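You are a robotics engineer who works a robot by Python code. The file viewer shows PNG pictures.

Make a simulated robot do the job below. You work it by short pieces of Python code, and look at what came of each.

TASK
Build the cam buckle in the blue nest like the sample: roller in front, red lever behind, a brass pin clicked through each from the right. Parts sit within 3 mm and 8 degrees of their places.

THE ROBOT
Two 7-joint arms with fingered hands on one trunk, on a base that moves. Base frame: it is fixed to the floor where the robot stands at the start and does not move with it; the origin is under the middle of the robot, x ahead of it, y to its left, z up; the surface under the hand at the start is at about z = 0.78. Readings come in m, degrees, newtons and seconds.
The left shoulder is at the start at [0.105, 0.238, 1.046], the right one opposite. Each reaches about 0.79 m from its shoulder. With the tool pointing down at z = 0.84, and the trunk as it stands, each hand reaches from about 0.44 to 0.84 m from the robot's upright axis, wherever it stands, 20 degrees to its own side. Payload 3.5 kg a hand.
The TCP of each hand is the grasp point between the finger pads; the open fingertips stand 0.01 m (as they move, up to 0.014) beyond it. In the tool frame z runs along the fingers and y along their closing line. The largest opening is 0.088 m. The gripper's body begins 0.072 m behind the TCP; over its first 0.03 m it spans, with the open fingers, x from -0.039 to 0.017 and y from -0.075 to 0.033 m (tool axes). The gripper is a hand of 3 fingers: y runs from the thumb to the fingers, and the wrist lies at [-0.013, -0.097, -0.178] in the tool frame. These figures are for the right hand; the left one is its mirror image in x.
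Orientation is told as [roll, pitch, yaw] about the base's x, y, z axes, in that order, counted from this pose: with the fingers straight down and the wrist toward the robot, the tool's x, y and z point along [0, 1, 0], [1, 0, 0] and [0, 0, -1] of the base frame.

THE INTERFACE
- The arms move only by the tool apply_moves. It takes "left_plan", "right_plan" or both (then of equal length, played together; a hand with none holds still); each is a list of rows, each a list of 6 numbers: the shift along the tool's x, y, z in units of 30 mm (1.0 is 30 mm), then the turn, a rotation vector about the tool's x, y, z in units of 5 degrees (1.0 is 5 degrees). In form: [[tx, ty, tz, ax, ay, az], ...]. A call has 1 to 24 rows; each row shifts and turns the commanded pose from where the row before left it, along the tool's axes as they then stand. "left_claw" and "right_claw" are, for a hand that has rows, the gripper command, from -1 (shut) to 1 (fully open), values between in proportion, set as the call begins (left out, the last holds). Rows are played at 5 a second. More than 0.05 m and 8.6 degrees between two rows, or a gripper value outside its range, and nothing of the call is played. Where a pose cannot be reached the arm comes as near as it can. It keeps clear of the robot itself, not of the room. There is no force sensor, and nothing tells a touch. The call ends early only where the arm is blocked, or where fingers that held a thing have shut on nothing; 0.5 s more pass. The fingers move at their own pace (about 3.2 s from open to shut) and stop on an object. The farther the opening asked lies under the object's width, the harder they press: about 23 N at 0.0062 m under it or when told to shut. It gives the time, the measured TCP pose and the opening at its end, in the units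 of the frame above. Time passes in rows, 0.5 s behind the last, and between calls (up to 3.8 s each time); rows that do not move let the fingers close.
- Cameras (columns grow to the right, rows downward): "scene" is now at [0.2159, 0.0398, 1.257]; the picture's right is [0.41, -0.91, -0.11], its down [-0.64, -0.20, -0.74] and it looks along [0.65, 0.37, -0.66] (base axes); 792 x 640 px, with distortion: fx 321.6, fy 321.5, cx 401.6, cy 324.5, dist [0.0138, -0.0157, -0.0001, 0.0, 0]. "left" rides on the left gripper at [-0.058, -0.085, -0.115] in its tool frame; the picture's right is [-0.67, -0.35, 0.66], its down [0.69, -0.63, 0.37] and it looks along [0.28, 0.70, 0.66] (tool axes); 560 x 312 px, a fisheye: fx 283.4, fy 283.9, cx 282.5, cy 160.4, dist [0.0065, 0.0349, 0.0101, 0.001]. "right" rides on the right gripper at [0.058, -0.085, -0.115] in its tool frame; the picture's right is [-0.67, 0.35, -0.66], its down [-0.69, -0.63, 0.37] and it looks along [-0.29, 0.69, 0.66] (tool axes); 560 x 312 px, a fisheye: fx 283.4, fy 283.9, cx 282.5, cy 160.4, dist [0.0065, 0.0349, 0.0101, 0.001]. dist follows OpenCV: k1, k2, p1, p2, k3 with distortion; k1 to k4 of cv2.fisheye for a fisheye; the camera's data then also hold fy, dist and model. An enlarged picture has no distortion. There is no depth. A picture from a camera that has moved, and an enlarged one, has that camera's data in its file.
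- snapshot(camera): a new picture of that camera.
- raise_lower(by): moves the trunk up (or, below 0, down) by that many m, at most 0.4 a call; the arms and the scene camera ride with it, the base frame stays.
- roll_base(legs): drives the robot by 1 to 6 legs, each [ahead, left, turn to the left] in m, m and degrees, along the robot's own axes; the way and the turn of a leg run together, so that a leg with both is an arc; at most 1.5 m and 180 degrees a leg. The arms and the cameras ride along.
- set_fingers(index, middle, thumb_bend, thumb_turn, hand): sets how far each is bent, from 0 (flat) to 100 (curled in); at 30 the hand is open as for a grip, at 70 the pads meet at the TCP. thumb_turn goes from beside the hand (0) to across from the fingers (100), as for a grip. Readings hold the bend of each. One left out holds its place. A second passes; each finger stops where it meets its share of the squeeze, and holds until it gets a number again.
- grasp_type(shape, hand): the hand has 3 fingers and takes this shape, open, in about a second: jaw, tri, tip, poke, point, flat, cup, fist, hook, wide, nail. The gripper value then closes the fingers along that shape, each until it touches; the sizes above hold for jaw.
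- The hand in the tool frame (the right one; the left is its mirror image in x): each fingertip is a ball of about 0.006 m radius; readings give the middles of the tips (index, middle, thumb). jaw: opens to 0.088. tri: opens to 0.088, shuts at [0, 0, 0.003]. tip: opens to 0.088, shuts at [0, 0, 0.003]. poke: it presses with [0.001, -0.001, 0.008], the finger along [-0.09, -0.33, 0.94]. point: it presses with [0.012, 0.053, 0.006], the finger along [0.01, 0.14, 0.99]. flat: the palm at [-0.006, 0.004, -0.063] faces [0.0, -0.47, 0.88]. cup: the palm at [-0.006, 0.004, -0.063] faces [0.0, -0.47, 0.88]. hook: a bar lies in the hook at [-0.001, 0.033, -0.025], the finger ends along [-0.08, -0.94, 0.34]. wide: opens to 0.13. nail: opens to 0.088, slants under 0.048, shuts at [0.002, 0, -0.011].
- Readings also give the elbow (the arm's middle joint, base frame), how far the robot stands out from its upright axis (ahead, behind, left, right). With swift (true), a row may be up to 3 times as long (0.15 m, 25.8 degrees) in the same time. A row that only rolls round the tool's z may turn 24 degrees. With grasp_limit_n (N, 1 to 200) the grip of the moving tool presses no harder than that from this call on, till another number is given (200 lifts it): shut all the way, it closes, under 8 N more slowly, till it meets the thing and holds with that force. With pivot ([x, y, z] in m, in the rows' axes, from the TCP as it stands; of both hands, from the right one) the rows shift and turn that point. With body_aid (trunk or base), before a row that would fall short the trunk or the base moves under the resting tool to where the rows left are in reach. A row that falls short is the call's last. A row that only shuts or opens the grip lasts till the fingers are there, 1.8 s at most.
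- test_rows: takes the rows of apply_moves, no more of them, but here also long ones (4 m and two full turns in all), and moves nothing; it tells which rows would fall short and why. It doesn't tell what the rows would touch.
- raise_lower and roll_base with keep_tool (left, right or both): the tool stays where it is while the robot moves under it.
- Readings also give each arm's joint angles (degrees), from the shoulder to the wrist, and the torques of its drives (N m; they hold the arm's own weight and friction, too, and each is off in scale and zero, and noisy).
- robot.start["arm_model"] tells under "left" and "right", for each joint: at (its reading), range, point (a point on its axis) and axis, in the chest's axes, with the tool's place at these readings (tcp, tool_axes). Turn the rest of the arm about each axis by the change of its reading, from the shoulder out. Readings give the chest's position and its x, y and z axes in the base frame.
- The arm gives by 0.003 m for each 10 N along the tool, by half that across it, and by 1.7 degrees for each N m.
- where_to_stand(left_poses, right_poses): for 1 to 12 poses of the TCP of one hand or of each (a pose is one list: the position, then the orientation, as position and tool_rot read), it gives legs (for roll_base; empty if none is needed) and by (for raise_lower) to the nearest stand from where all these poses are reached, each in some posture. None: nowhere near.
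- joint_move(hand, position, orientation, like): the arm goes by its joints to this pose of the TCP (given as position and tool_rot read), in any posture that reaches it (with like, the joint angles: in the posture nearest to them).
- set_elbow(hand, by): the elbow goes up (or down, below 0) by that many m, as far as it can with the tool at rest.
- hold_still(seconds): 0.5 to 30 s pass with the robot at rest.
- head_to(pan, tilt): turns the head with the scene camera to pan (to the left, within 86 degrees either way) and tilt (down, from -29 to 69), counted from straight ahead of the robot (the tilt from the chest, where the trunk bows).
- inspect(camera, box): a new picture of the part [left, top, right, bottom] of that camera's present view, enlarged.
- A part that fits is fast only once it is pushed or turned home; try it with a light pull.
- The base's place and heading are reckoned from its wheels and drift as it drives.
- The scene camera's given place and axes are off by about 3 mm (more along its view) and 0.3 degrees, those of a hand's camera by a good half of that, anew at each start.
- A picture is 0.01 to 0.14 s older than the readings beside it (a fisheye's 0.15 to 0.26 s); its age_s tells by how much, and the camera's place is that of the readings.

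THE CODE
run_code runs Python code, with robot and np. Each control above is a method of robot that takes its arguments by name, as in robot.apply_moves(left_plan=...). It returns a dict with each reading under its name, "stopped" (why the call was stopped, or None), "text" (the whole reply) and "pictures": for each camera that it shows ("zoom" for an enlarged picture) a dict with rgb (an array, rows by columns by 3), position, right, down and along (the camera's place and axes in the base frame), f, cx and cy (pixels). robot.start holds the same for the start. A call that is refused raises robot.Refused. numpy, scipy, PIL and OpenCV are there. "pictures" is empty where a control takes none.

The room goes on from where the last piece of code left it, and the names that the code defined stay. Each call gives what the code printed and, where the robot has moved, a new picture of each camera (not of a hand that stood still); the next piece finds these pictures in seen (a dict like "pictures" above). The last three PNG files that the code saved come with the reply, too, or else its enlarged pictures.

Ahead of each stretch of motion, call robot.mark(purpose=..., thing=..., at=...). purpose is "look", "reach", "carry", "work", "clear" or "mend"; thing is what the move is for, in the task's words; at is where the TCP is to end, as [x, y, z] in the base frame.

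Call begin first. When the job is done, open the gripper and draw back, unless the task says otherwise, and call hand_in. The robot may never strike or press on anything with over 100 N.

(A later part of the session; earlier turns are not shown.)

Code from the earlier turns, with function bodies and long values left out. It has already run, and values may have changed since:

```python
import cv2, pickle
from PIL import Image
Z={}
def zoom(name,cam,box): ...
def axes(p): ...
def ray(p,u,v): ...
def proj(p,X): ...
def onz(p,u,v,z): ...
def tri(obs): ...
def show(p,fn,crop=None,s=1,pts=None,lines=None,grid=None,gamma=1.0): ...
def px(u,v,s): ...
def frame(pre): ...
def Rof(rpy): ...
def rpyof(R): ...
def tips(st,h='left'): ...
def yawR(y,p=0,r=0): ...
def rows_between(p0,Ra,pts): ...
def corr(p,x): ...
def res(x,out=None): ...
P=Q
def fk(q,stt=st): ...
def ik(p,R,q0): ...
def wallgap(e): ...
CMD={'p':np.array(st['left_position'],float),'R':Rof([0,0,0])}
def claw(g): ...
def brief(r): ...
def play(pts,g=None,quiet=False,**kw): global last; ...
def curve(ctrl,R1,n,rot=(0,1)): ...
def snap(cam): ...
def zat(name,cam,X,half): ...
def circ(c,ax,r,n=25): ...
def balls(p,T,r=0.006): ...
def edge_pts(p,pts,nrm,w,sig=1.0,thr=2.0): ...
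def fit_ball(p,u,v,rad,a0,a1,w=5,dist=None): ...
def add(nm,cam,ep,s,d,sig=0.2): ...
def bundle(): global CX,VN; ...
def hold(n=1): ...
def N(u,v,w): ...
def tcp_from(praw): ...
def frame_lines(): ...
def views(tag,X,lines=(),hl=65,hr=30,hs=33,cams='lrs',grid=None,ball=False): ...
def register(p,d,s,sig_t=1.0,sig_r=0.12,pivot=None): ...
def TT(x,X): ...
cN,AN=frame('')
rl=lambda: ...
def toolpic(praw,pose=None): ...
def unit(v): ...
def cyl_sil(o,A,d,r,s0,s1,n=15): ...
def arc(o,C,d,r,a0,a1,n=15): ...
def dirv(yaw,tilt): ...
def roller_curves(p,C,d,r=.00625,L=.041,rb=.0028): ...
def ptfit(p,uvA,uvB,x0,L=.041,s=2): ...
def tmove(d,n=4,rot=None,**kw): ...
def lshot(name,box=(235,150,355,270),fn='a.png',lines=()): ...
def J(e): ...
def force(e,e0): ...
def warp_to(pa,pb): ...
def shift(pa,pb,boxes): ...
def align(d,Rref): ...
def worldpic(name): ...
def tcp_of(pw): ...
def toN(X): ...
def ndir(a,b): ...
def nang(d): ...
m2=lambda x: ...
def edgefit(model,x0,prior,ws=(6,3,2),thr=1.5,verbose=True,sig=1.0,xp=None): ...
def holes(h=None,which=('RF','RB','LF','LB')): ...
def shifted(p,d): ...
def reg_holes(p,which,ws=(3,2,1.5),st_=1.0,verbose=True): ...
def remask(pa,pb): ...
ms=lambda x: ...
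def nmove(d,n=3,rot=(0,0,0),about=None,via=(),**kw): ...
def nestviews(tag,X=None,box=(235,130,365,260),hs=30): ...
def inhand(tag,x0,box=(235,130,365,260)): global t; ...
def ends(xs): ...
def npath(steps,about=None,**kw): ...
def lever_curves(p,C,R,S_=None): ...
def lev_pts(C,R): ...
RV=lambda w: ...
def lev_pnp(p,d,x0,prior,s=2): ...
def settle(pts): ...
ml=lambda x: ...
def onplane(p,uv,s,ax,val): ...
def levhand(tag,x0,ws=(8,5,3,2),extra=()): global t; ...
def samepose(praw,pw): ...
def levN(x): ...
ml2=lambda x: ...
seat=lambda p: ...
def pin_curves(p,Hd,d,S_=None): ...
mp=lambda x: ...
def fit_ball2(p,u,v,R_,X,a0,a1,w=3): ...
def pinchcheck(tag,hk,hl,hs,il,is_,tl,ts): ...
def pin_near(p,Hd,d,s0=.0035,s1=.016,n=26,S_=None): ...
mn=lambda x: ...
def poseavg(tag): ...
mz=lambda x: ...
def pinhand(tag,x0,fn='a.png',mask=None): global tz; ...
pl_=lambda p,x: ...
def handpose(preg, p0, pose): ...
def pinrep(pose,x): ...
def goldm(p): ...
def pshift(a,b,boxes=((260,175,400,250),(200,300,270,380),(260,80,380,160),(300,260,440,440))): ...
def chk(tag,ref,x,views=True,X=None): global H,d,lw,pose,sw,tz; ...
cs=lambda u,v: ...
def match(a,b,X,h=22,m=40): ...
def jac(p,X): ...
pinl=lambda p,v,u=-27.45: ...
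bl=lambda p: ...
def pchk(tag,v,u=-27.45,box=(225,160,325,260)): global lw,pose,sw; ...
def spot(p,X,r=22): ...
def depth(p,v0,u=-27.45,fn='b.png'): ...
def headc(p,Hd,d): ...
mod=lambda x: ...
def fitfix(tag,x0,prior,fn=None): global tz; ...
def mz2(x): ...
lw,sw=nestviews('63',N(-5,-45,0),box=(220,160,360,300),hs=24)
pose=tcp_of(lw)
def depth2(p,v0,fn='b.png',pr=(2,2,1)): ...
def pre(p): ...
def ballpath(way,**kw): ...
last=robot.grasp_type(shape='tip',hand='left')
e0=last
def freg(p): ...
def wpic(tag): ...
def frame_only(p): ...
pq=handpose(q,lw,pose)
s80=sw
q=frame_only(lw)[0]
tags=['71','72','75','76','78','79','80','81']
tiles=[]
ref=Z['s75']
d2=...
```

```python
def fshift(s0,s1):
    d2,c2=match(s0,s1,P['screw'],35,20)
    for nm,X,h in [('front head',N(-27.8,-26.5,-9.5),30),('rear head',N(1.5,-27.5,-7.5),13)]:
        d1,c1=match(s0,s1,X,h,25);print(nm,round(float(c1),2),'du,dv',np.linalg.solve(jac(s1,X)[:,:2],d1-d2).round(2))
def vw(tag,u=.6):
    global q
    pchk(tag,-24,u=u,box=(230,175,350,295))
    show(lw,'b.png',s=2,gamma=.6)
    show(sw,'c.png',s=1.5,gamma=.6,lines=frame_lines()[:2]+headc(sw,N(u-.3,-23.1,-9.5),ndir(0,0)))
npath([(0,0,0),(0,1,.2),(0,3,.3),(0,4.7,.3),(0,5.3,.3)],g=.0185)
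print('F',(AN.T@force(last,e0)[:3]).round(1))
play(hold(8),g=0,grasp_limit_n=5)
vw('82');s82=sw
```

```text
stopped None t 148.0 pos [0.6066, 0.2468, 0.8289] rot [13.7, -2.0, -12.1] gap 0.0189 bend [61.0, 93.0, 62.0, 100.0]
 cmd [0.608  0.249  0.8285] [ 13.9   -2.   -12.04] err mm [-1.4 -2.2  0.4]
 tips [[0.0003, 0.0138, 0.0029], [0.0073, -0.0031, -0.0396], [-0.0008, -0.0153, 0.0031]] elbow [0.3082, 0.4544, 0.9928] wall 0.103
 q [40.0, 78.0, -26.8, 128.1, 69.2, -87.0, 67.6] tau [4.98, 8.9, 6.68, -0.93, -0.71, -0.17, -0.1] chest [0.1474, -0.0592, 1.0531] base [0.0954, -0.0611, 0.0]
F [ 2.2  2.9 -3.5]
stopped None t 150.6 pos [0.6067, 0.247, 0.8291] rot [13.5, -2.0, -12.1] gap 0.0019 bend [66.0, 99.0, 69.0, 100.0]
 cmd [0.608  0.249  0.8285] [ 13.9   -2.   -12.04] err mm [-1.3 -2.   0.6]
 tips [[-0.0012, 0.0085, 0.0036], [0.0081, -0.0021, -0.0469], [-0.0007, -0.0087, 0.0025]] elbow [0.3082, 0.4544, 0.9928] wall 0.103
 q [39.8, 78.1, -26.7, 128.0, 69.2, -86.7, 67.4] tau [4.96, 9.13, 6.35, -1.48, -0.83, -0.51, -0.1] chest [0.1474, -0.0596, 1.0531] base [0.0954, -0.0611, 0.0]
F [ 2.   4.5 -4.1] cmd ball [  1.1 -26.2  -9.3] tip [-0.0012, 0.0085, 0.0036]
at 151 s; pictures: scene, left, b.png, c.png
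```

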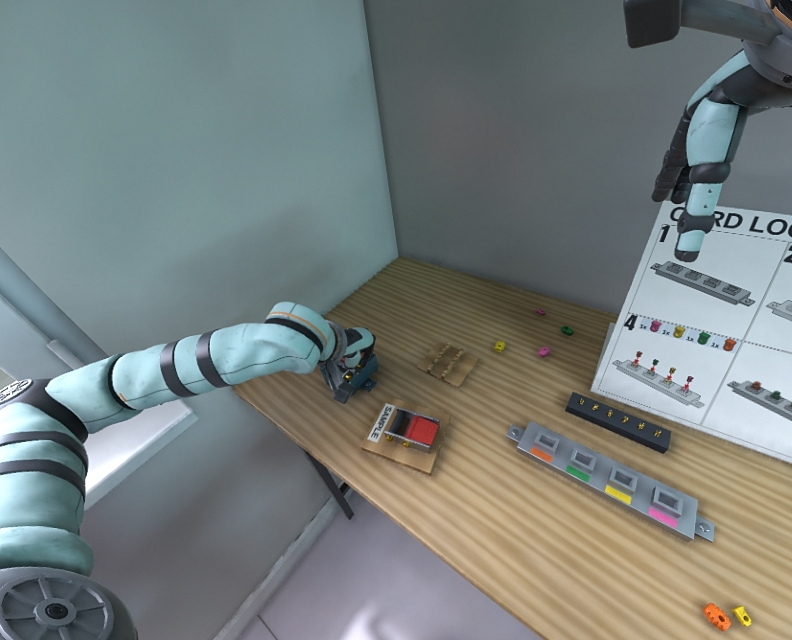

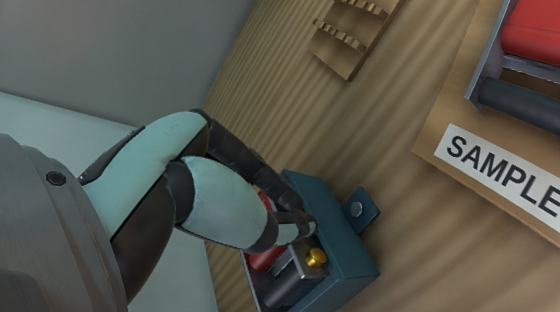

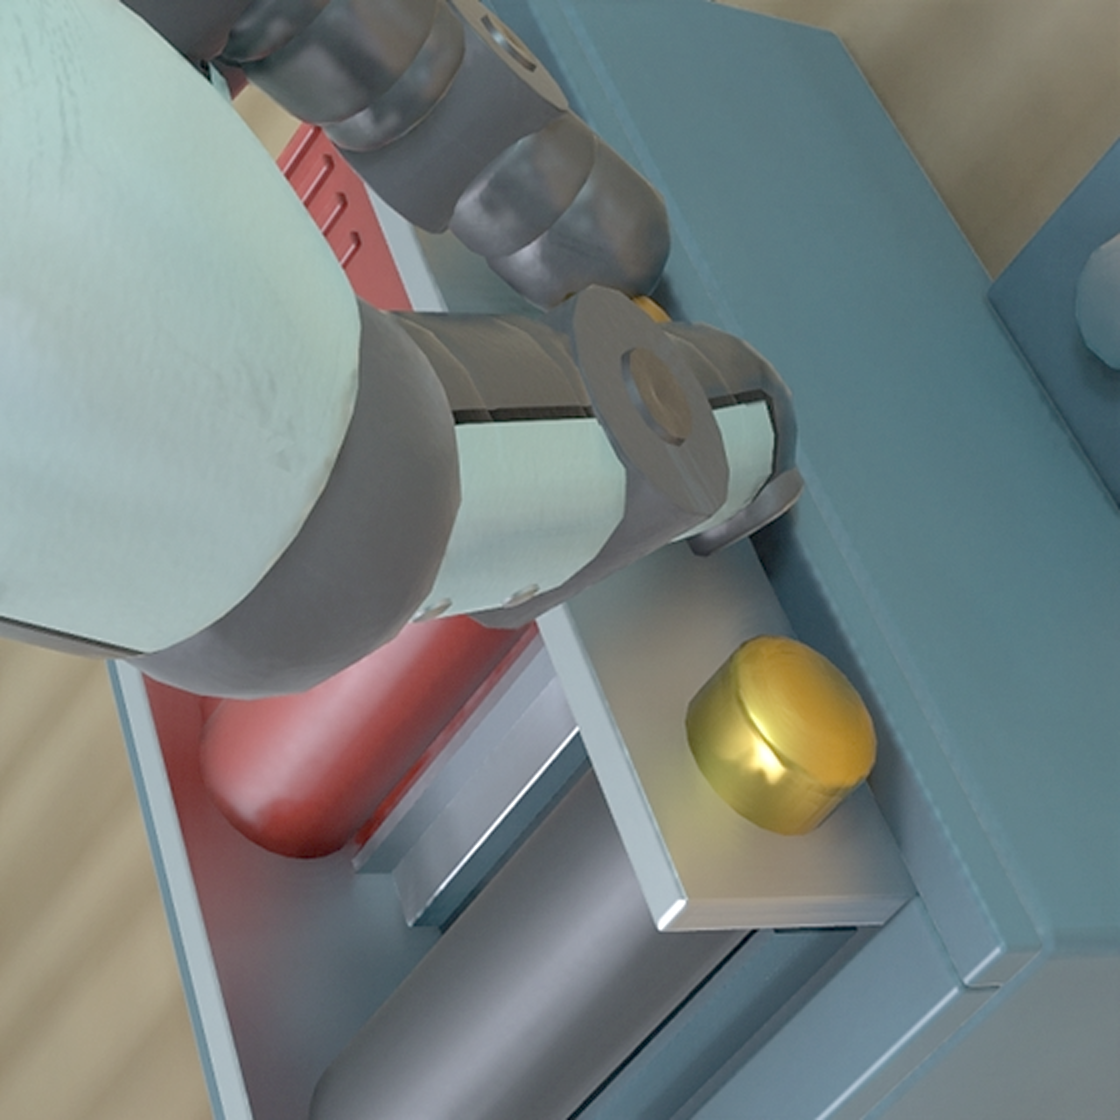

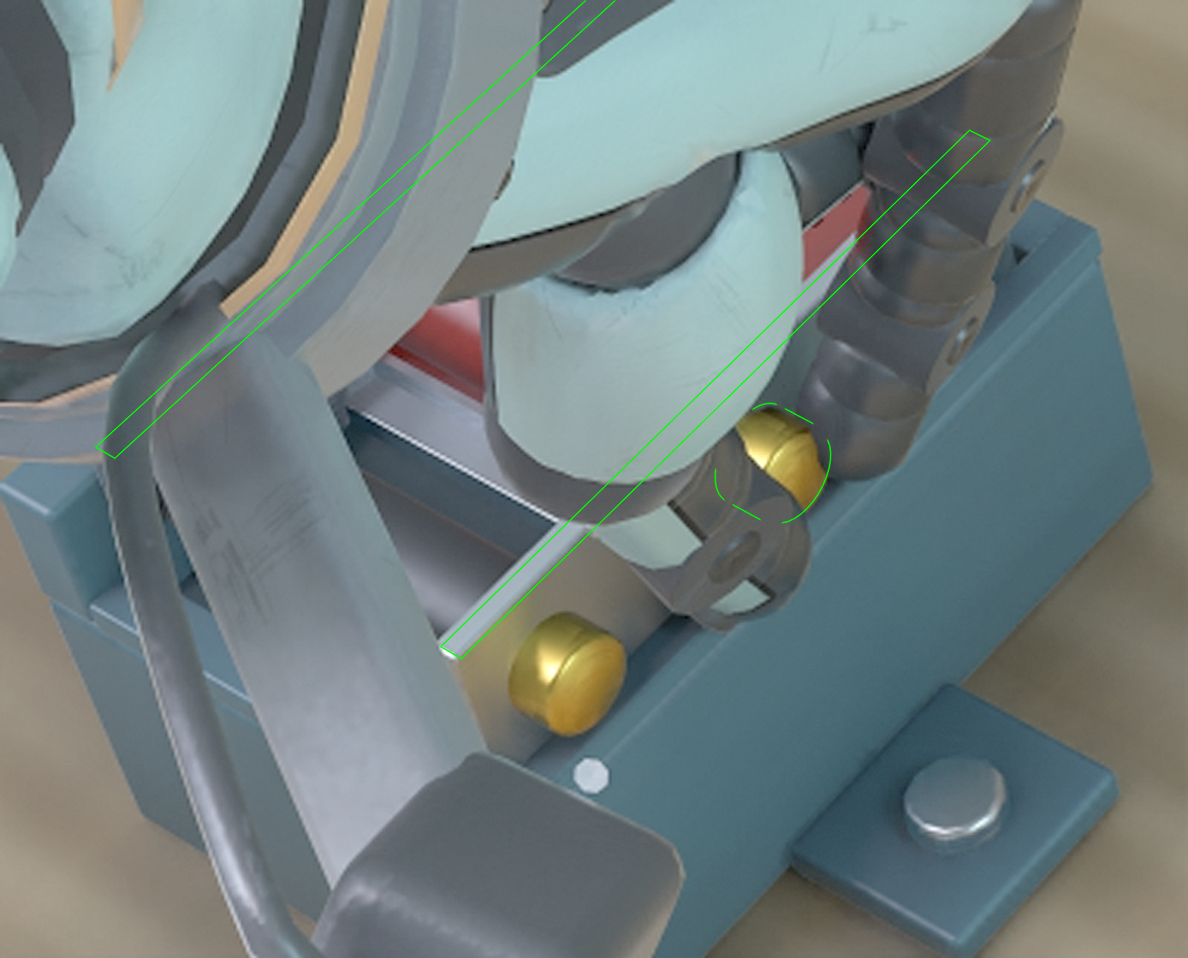

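```python
npath([(0,-1.3,.7),(0,-2.6,1),(0,-3.8,1),(0,-3.8,1)])
vw('83');fshift(s82,sw)
```

```text
stopped None t 151.9 pos [0.6073, 0.2455, 0.8288] rot [13.8, -1.9, -12.0] gap 0.0019 bend [67.0, 99.0, 70.0, 100.0]
 cmd [0.6072 0.2453 0.8295] [ 13.9   -2.   -12.04] err mm [ 0.1  0.2 -0.7]
 tips [[-0.0011, 0.0081, 0.003], [0.0065, -0.0032, -0.047], [0.0002, -0.0076, 0.0023]] elbow [0.3081, 0.4543, 0.9845] wall 0.103
 q [40.3, 77.8, -27.0, 128.4, 69.2, -87.6, 68.1] tau [6.45, 8.68, 7.56, -0.15, -0.65, -0.05, -0.06] chest [0.1479, -0.0588, 1.053] base [0.0954, -0.061, 0.0]
F [0.6 1.6 0. ] cmd ball [  1.1 -30.   -8.3] tip [-0.0011, 0.0081, 0.003]
front head 0.99 du,dv [ 0.31 -0.05]
rear head 0.96 du,dv [ 0.48 -0.05]
at 152 s; pictures: scene, b.png, c.png
```

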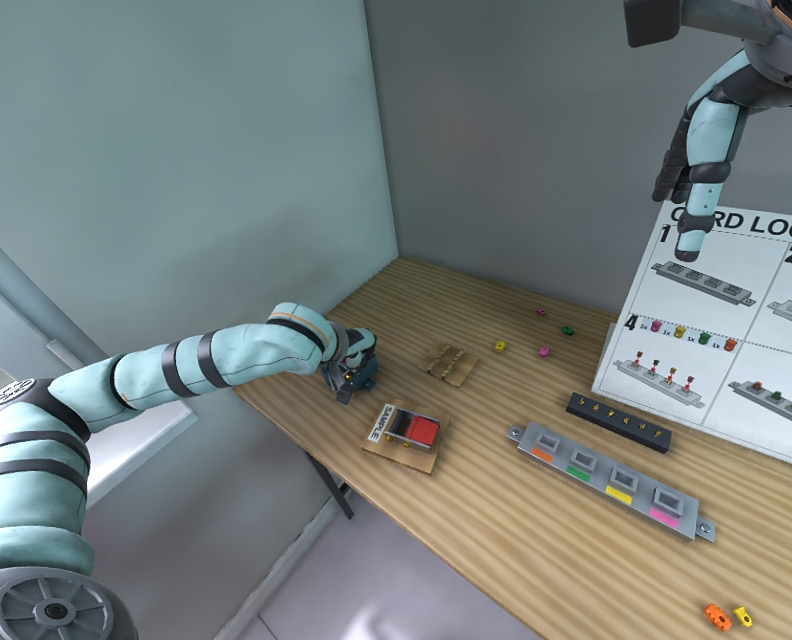

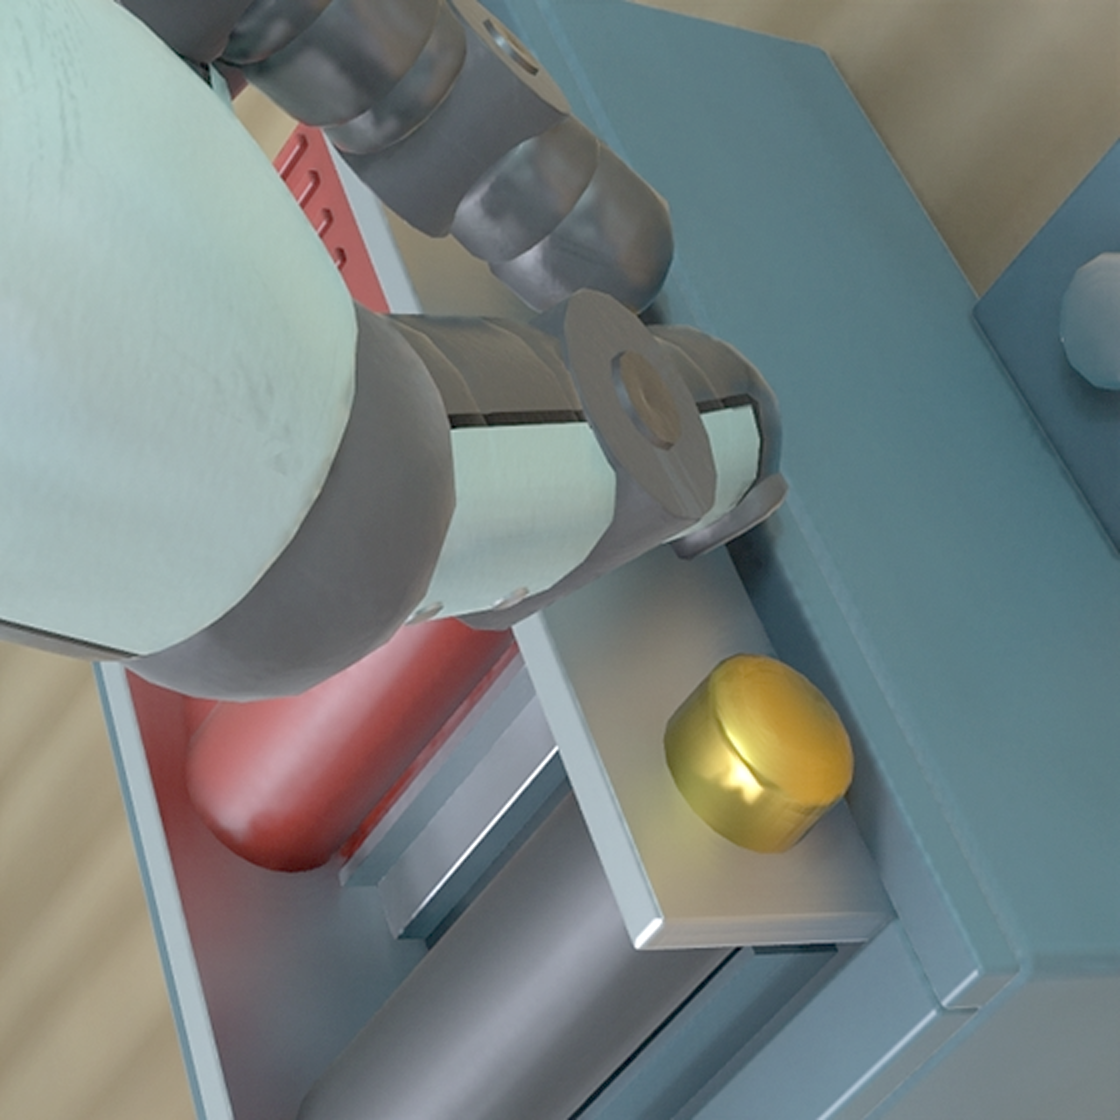

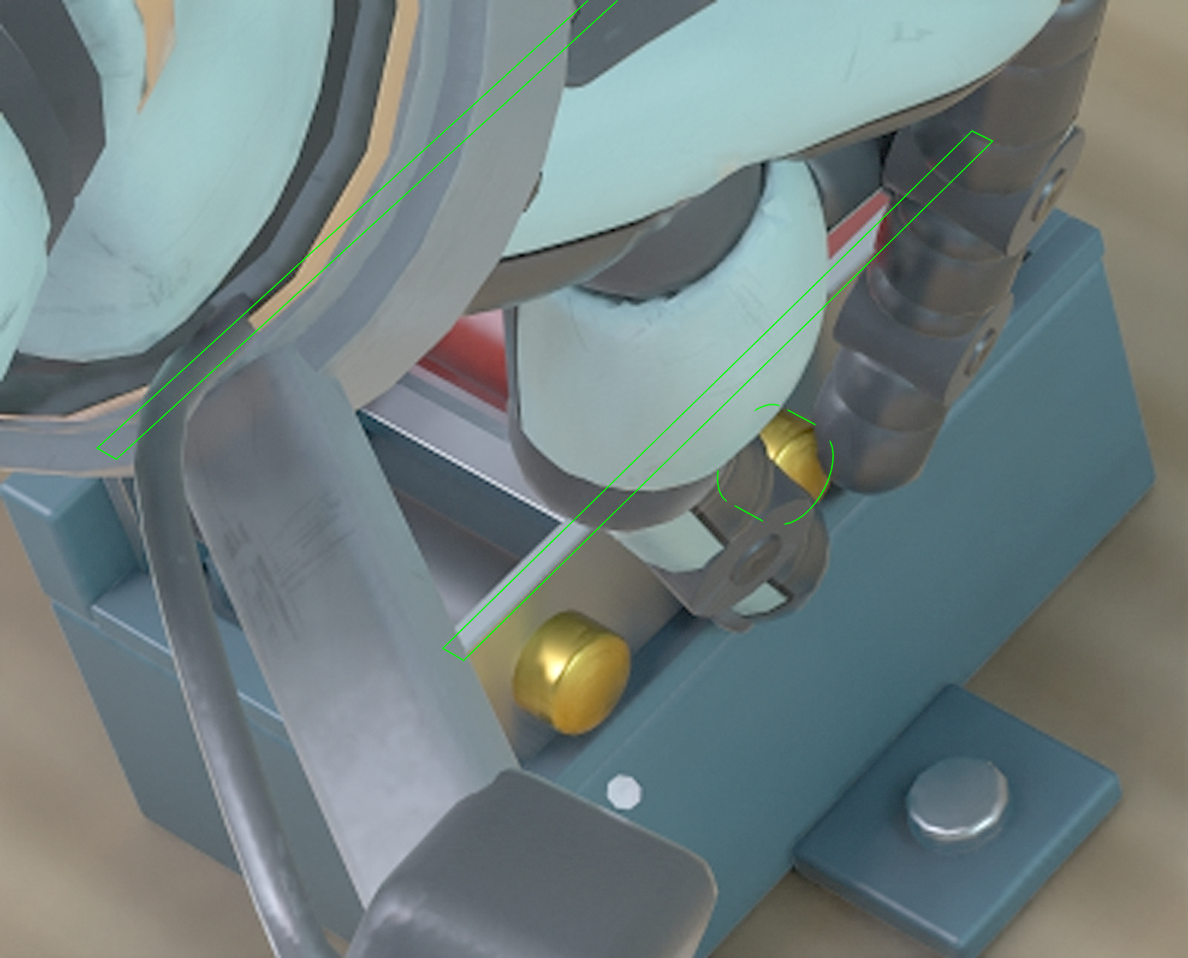

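```python
s83=sw;z83=zat('s83z','scene',N(-14,-30,-14),12)
npath([(-1.5,.3,0),(-3,.5,0),(-3,.5,0)])
vw('84');fshift(s83,sw);s84=sw;z84=zat('s84z','scene',N(-14,-30,-14),12)
def tiles_(tags,fn='a.png'):
    T=[]
    for t in tags:
        p=Z['s'+t];d2,c2=match(ref,p,P['screw'],35,20);row=[]
        for X in(N(.3,-26,-9.5),N(-27.8,-26,-9.5)):
            sc=np.linalg.norm(jac(ref,X))/np.linalg.norm(jac(p,X));c=proj(p,X)[0]+d2;s=3.6*sc
            M=np.array([[s,0,190-s*c[0]],[0,s,190-s*c[1]]]);im=cv2.warpAffine((255*(p['rgb']/255.)**.6).astype(np.uint8),M,(380,380),flags=cv2.INTER_CUBIC)
            for L in headc(ref,X+AN[:,1]*.0029,ndir(0,0))+[circ(X-AN[:,1]*.0024,AN[:,1],.0048)]:
                qq=(proj(ref,L)-proj(ref,X)[0])*3.6+190;cv2.polylines(im,[np.int32(qq*16)],False,(0,255,0),1,cv2.LINE_AA,4)
            cv2.putText(im,t,(5,20),0,.7,(255,255,255),2);row.append(im)
        T.append(np.vstack(row))
    Image.fromarray(np.hstack(T)).save(fn)
tiles_(['82','83','84'])
```

```text
stopped None t 153.0 pos [0.6052, 0.2452, 0.8281] rot [13.7, -2.0, -12.1] gap 0.0013 bend [68.0, 99.0, 71.0, 100.0]
 cmd [0.6044 0.2464 0.8295] [ 13.9   -2.   -12.04] err mm [ 0.8 -1.2 -1.4]
 tips [[-0.0014, 0.0063, 0.0031], [0.0065, -0.0032, -0.047], [-0.0021, -0.0056, 0.0012]] elbow [0.3062, 0.4574, 0.9873] wall 0.1
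 q [39.9, 78.2, -26.7, 128.9, 69.1, -87.4, 68.4] tau [5.52, 9.45, 7.0, -0.16, -0.47, -0.48, -0.08] chest [0.1489, -0.0608, 1.0524] base [0.0954, -0.0611, 0.0]
F [-2.5  2.9  0.1] cmd ball [ -1.9 -29.5  -8.3] tip [-0.0014, 0.0063, 0.0031]
front head 0.99 du,dv [-0.2   0.06]
rear head 0.57 du,dv [-2.96 -0.39]
at 153 s; pictures: scene, b.png, c.png, a.png
```

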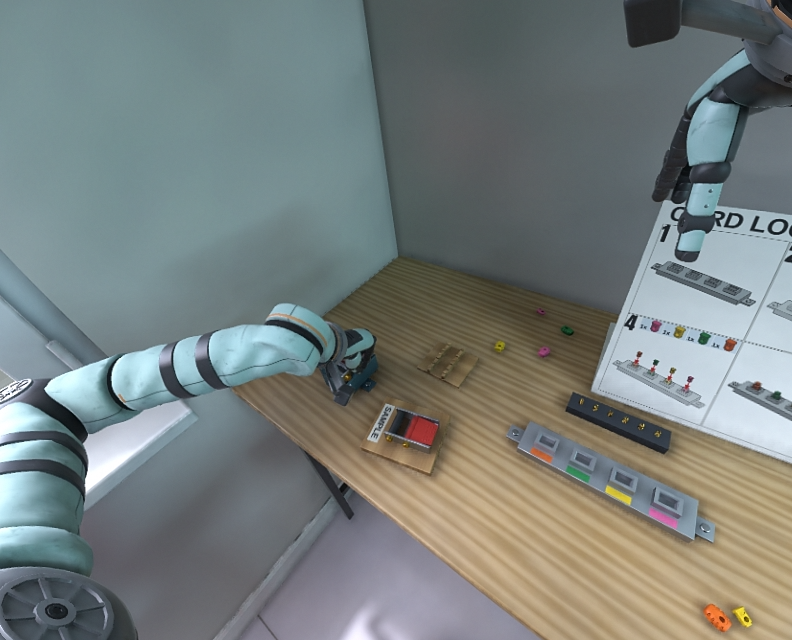

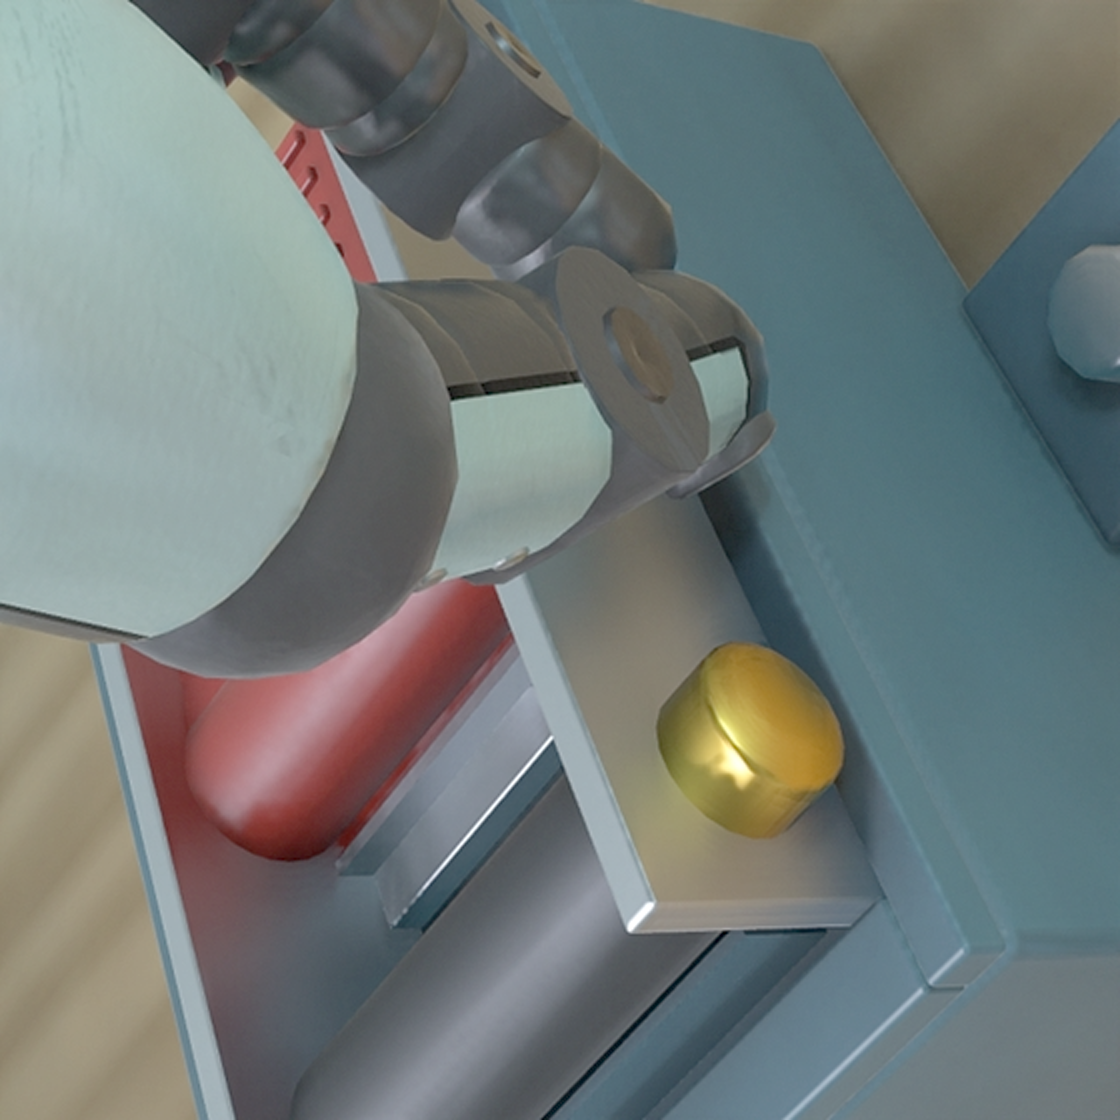

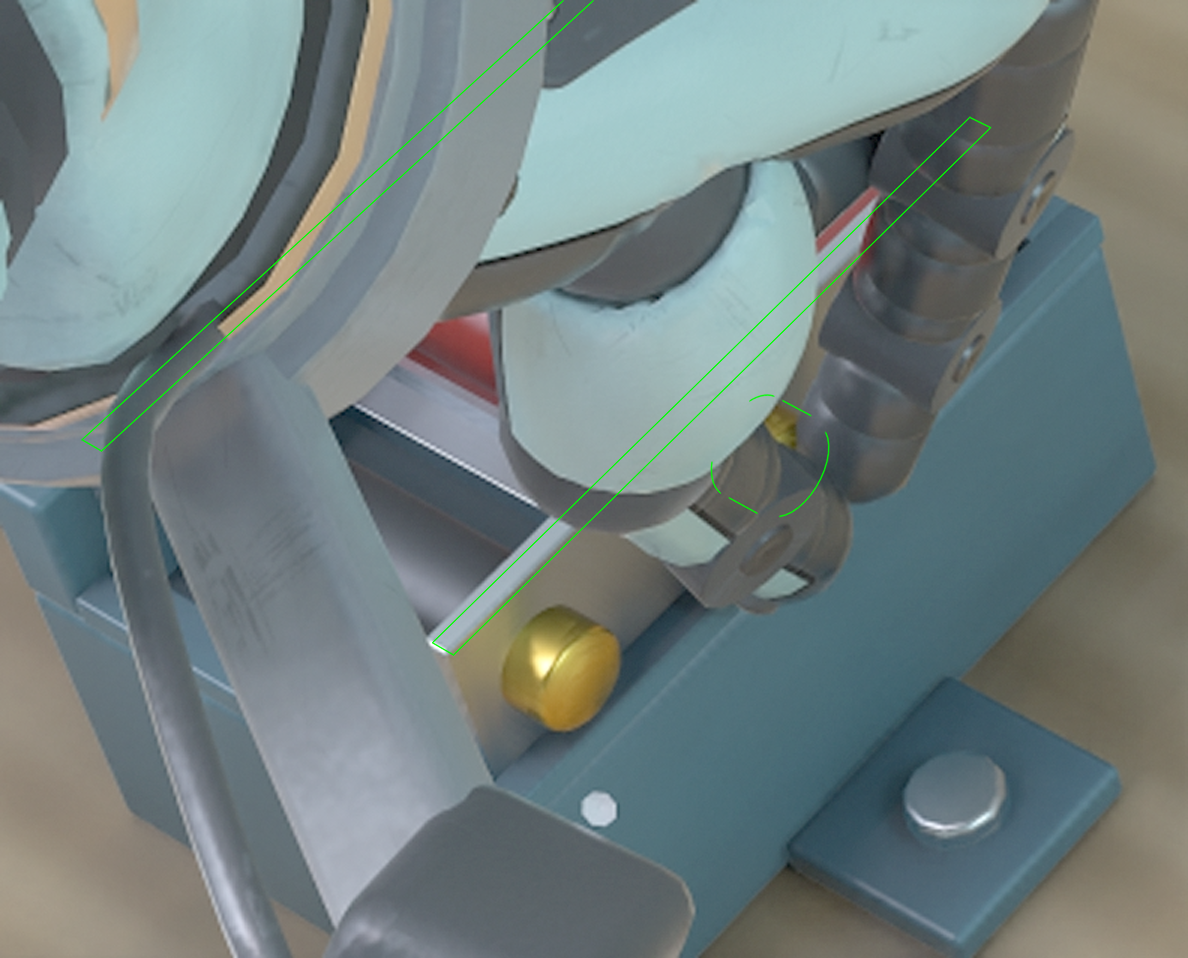

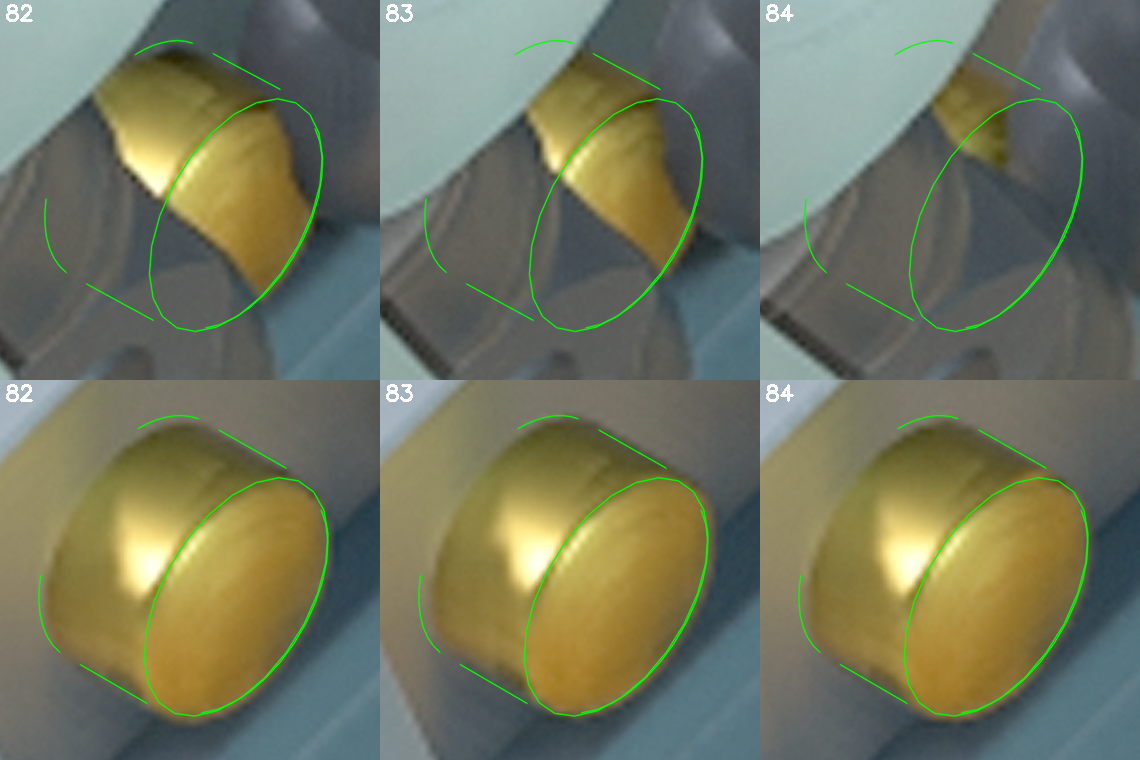

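```python
lw,sw=nestviews('90',hs=45)
show(sw,'a.png'); show(lw,'b.png')
p=robot.snapshot(camera='scene')['pictures']['scene']
from PIL import Image
Image.fromarray(p['rgb']).save('c.png')
print(toN(CMD['p']), AN)
```

```text
[ -1.9823 -30.1009  -5.8747] [[ 0.9772  0.2124  0.    ]
 [-0.2124  0.9772  0.    ]
 [ 0.      0.      1.    ]]
at 153 s; pictures: a.png, b.png, c.png
```

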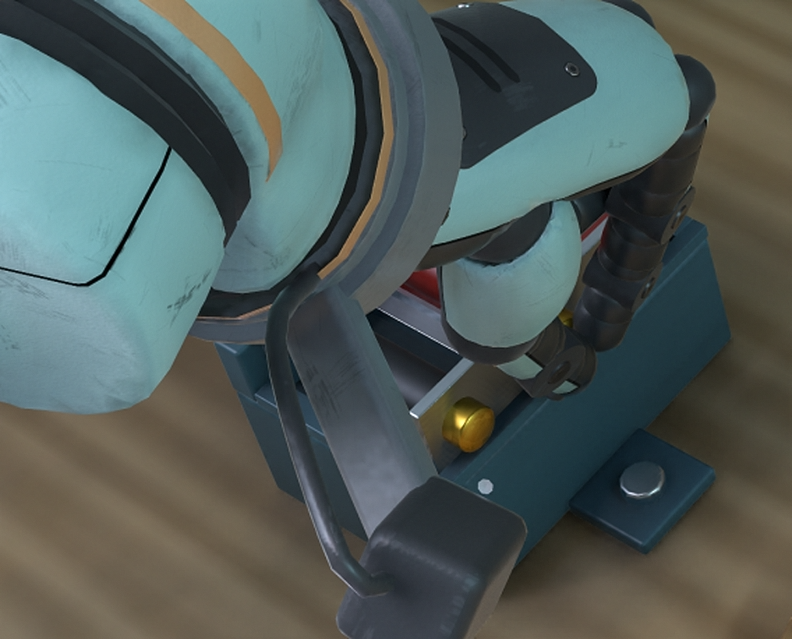

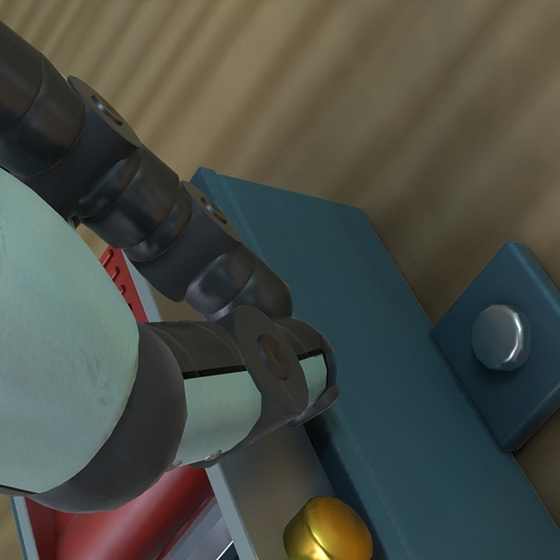

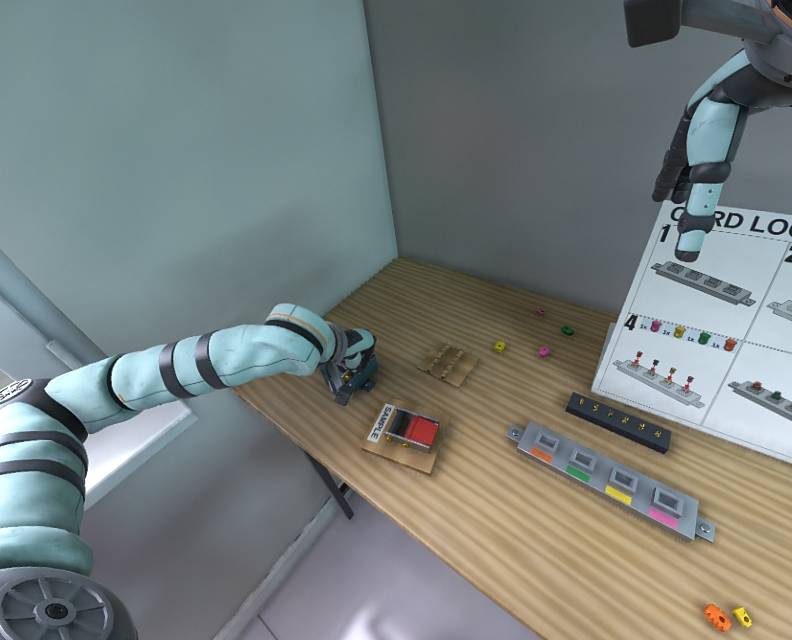

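```python
end=N(-4,-55,12)
robot.mark(purpose='clear',thing='brass pin',at=[float(x) for x in end])
pts=curve([N(-2.5,-44,-4.5),N(-3,-50,0),end],CMD['R'],6)
r=play(pts,g=0.06,grasp_limit_n=200)
lw,sw=nestviews('91',box=(150,110,350,310),hs=40)
show(sw,'a.png'); show(lw,'b.png')
```

```text
stopped None t 154.7 pos [0.5971, 0.2222, 0.8456] rot [13.8, -2.0, -12.2] gap 0.0599 bend [42.0, 93.0, 43.0, 100.0]
 cmd [0.5971 0.2225 0.8473] [ 13.9   -2.   -12.04] err mm [-0.  -0.3 -1.7]
 tips [[0.0001, 0.0365, 0.0029], [0.0073, -0.003, -0.0401], [0.0008, -0.0372, 0.0026]] elbow [0.3226, 0.4465, 0.9932] wall 0.107
 q [45.1, 76.7, -28.6, 132.1, 73.2, -95.2, 74.4] tau [6.15, 7.79, 7.23, 0.48, -0.42, 0.2, -0.01] chest [0.1497, -0.0595, 1.0525] base [0.0954, -0.0611, 0.0]
at 155 s; pictures: scene, left, a.png, b.png
```

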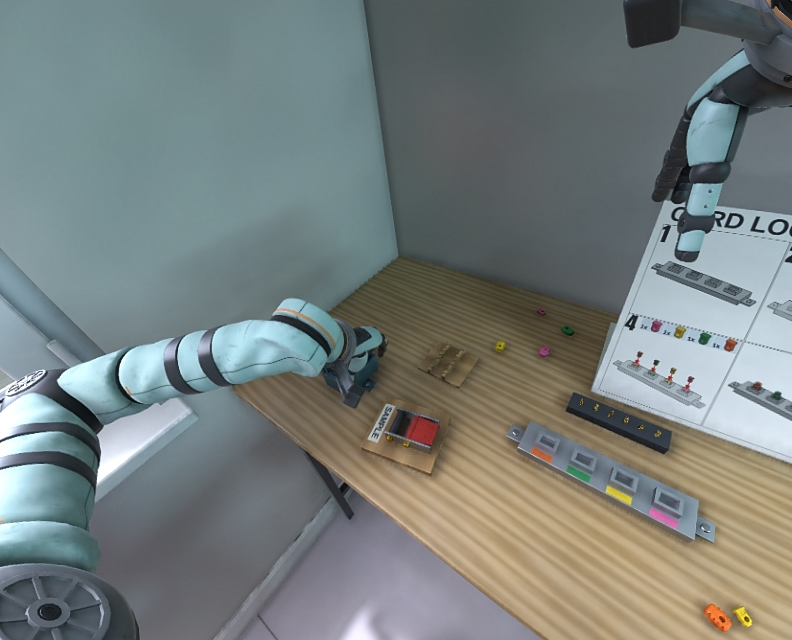

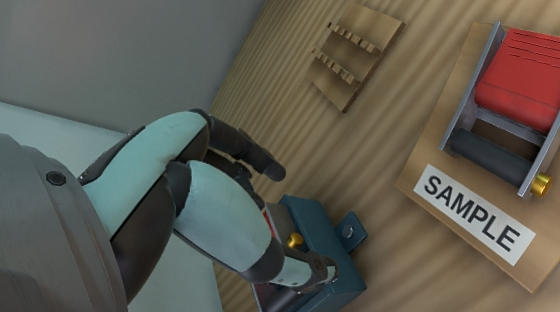

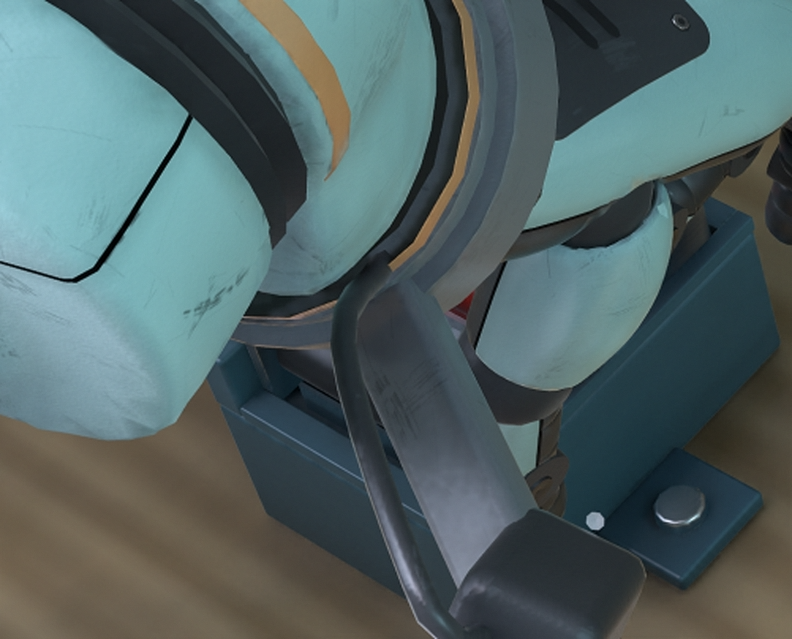

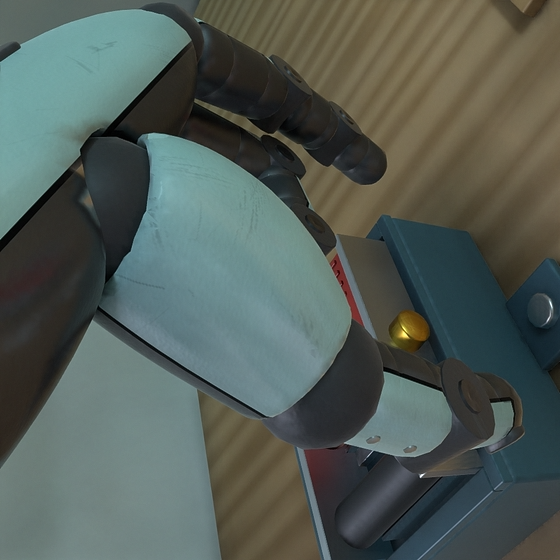

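```python
p=zoom('l92','left',[265,210,325,270]); Image.fromarray(p['rgb']).save('a.png')
end=N(-12,-40,135)
pts=curve([N(-5,-58,50),end],CMD['R'],8)
print(robot.test_rows(left_plan=rows_between(CMD['p'],CMD['R'],pts))['text'])
print(end)
```

```text
every row is in reach
left fingertips at the last pose, as now bent (base frame): [[0.627, 0.232, 0.967], [0.587, 0.237, 1.009], [0.556, 0.247, 0.966]]
[0.5925 0.2388 0.9703]
at 155 s; pictures: scene, a.png
```

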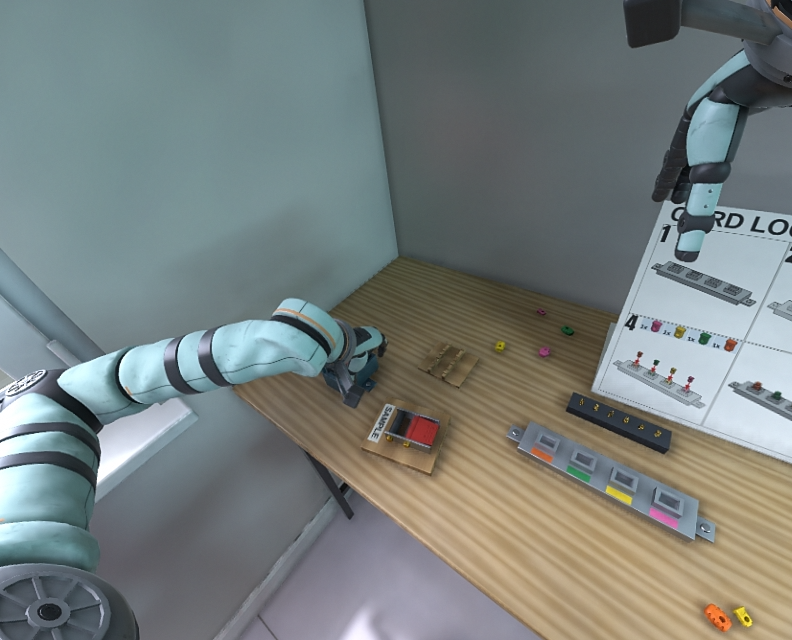

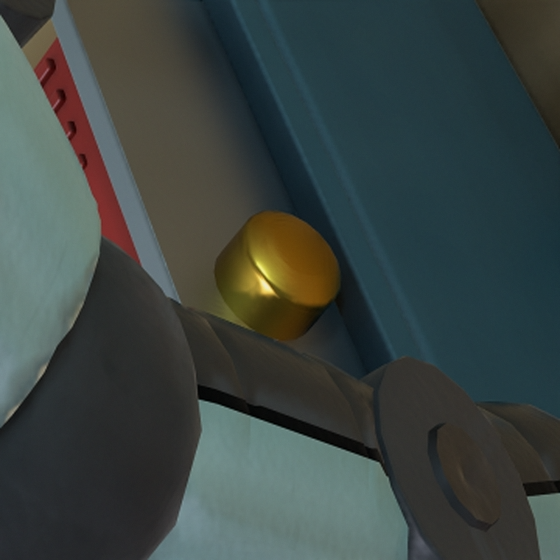

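```python
robot.mark(purpose='clear',thing='cam buckle',at=[float(x) for x in end])
r=play(pts,g=0.088)
sw=zat('s93','scene',N(-5,0,-8),30); show(sw,'a.png')
ss=zat('s93s','scene',N(-35,-165,-28),40); show(ss,'b.png')
```

```text
stopped None t 156.6 pos [0.5923, 0.2402, 0.9683] rot [13.8, -2.0, -12.1] gap 0.0819 bend [31.0, 93.0, 33.0, 98.0]
 cmd [0.5925 0.2388 0.9703] [ 13.9   -2.   -12.04] err mm [-0.2  1.4 -2. ]
 tips [[0.0004, 0.0493, 0.0012], [0.0073, -0.003, -0.0401], [-0.0004, -0.0498, 0.001]] elbow [0.3194, 0.4553, 1.0732] wall 0.099
 q [59.6, 88.7, -21.9, 130.2, 99.6, -100.9, 72.2] tau [6.36, 6.91, 6.78, -1.59, -0.45, 0.14, 0.04] chest [0.1497, -0.0595, 1.0525] base [0.0954, -0.061, 0.0]
at 157 s; pictures: scene, left, a.png, b.png
```

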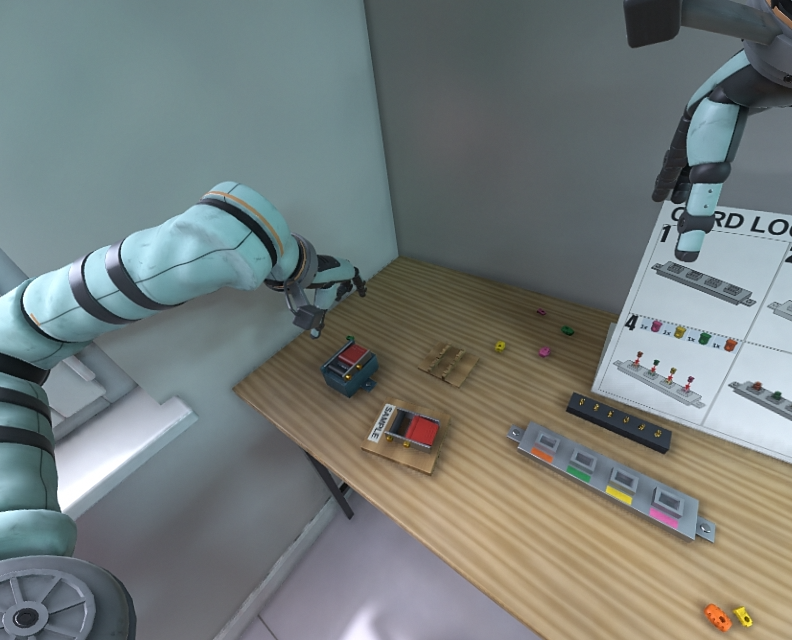

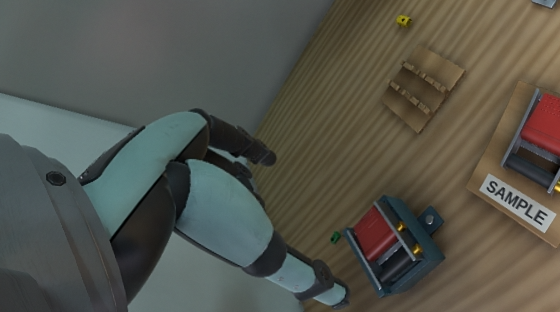

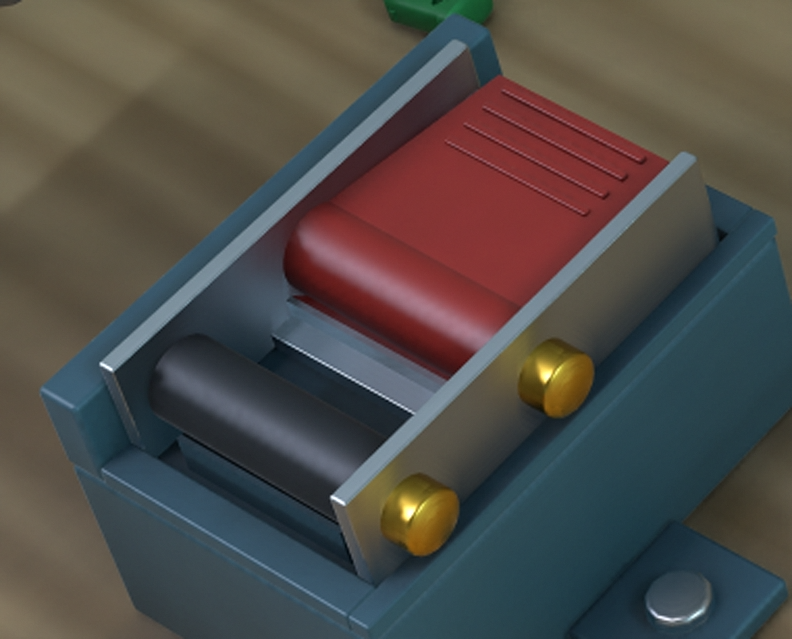

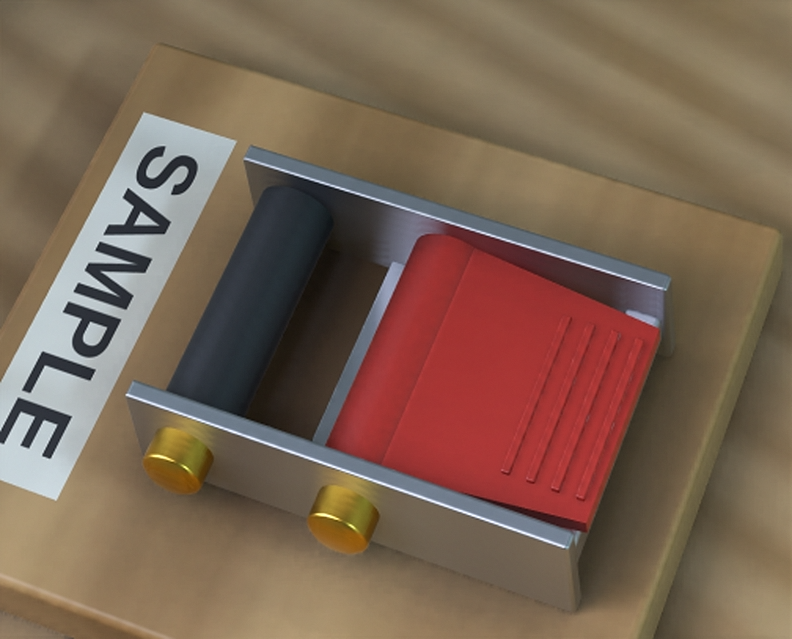

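```python
d=ndir(0,0)
L=frame_lines()[:2]+seat(sw)+headc(sw,N(-27.45,-23.8,-9.5),d)+headc(sw,N(.6,-23.8,-9.5),d)
show(sw,'a.png',lines=L)
p=zoom('l94','left',[335,190,455,310]); Image.fromarray(p['rgb']).resize((840,840),Image.LANCZOS).save('b.png')
Image.fromarray(robot.start['pictures']['scene']['rgb']).save('c.png')
```

```text
at 159 s; pictures: a.png, b.png, c.png
```

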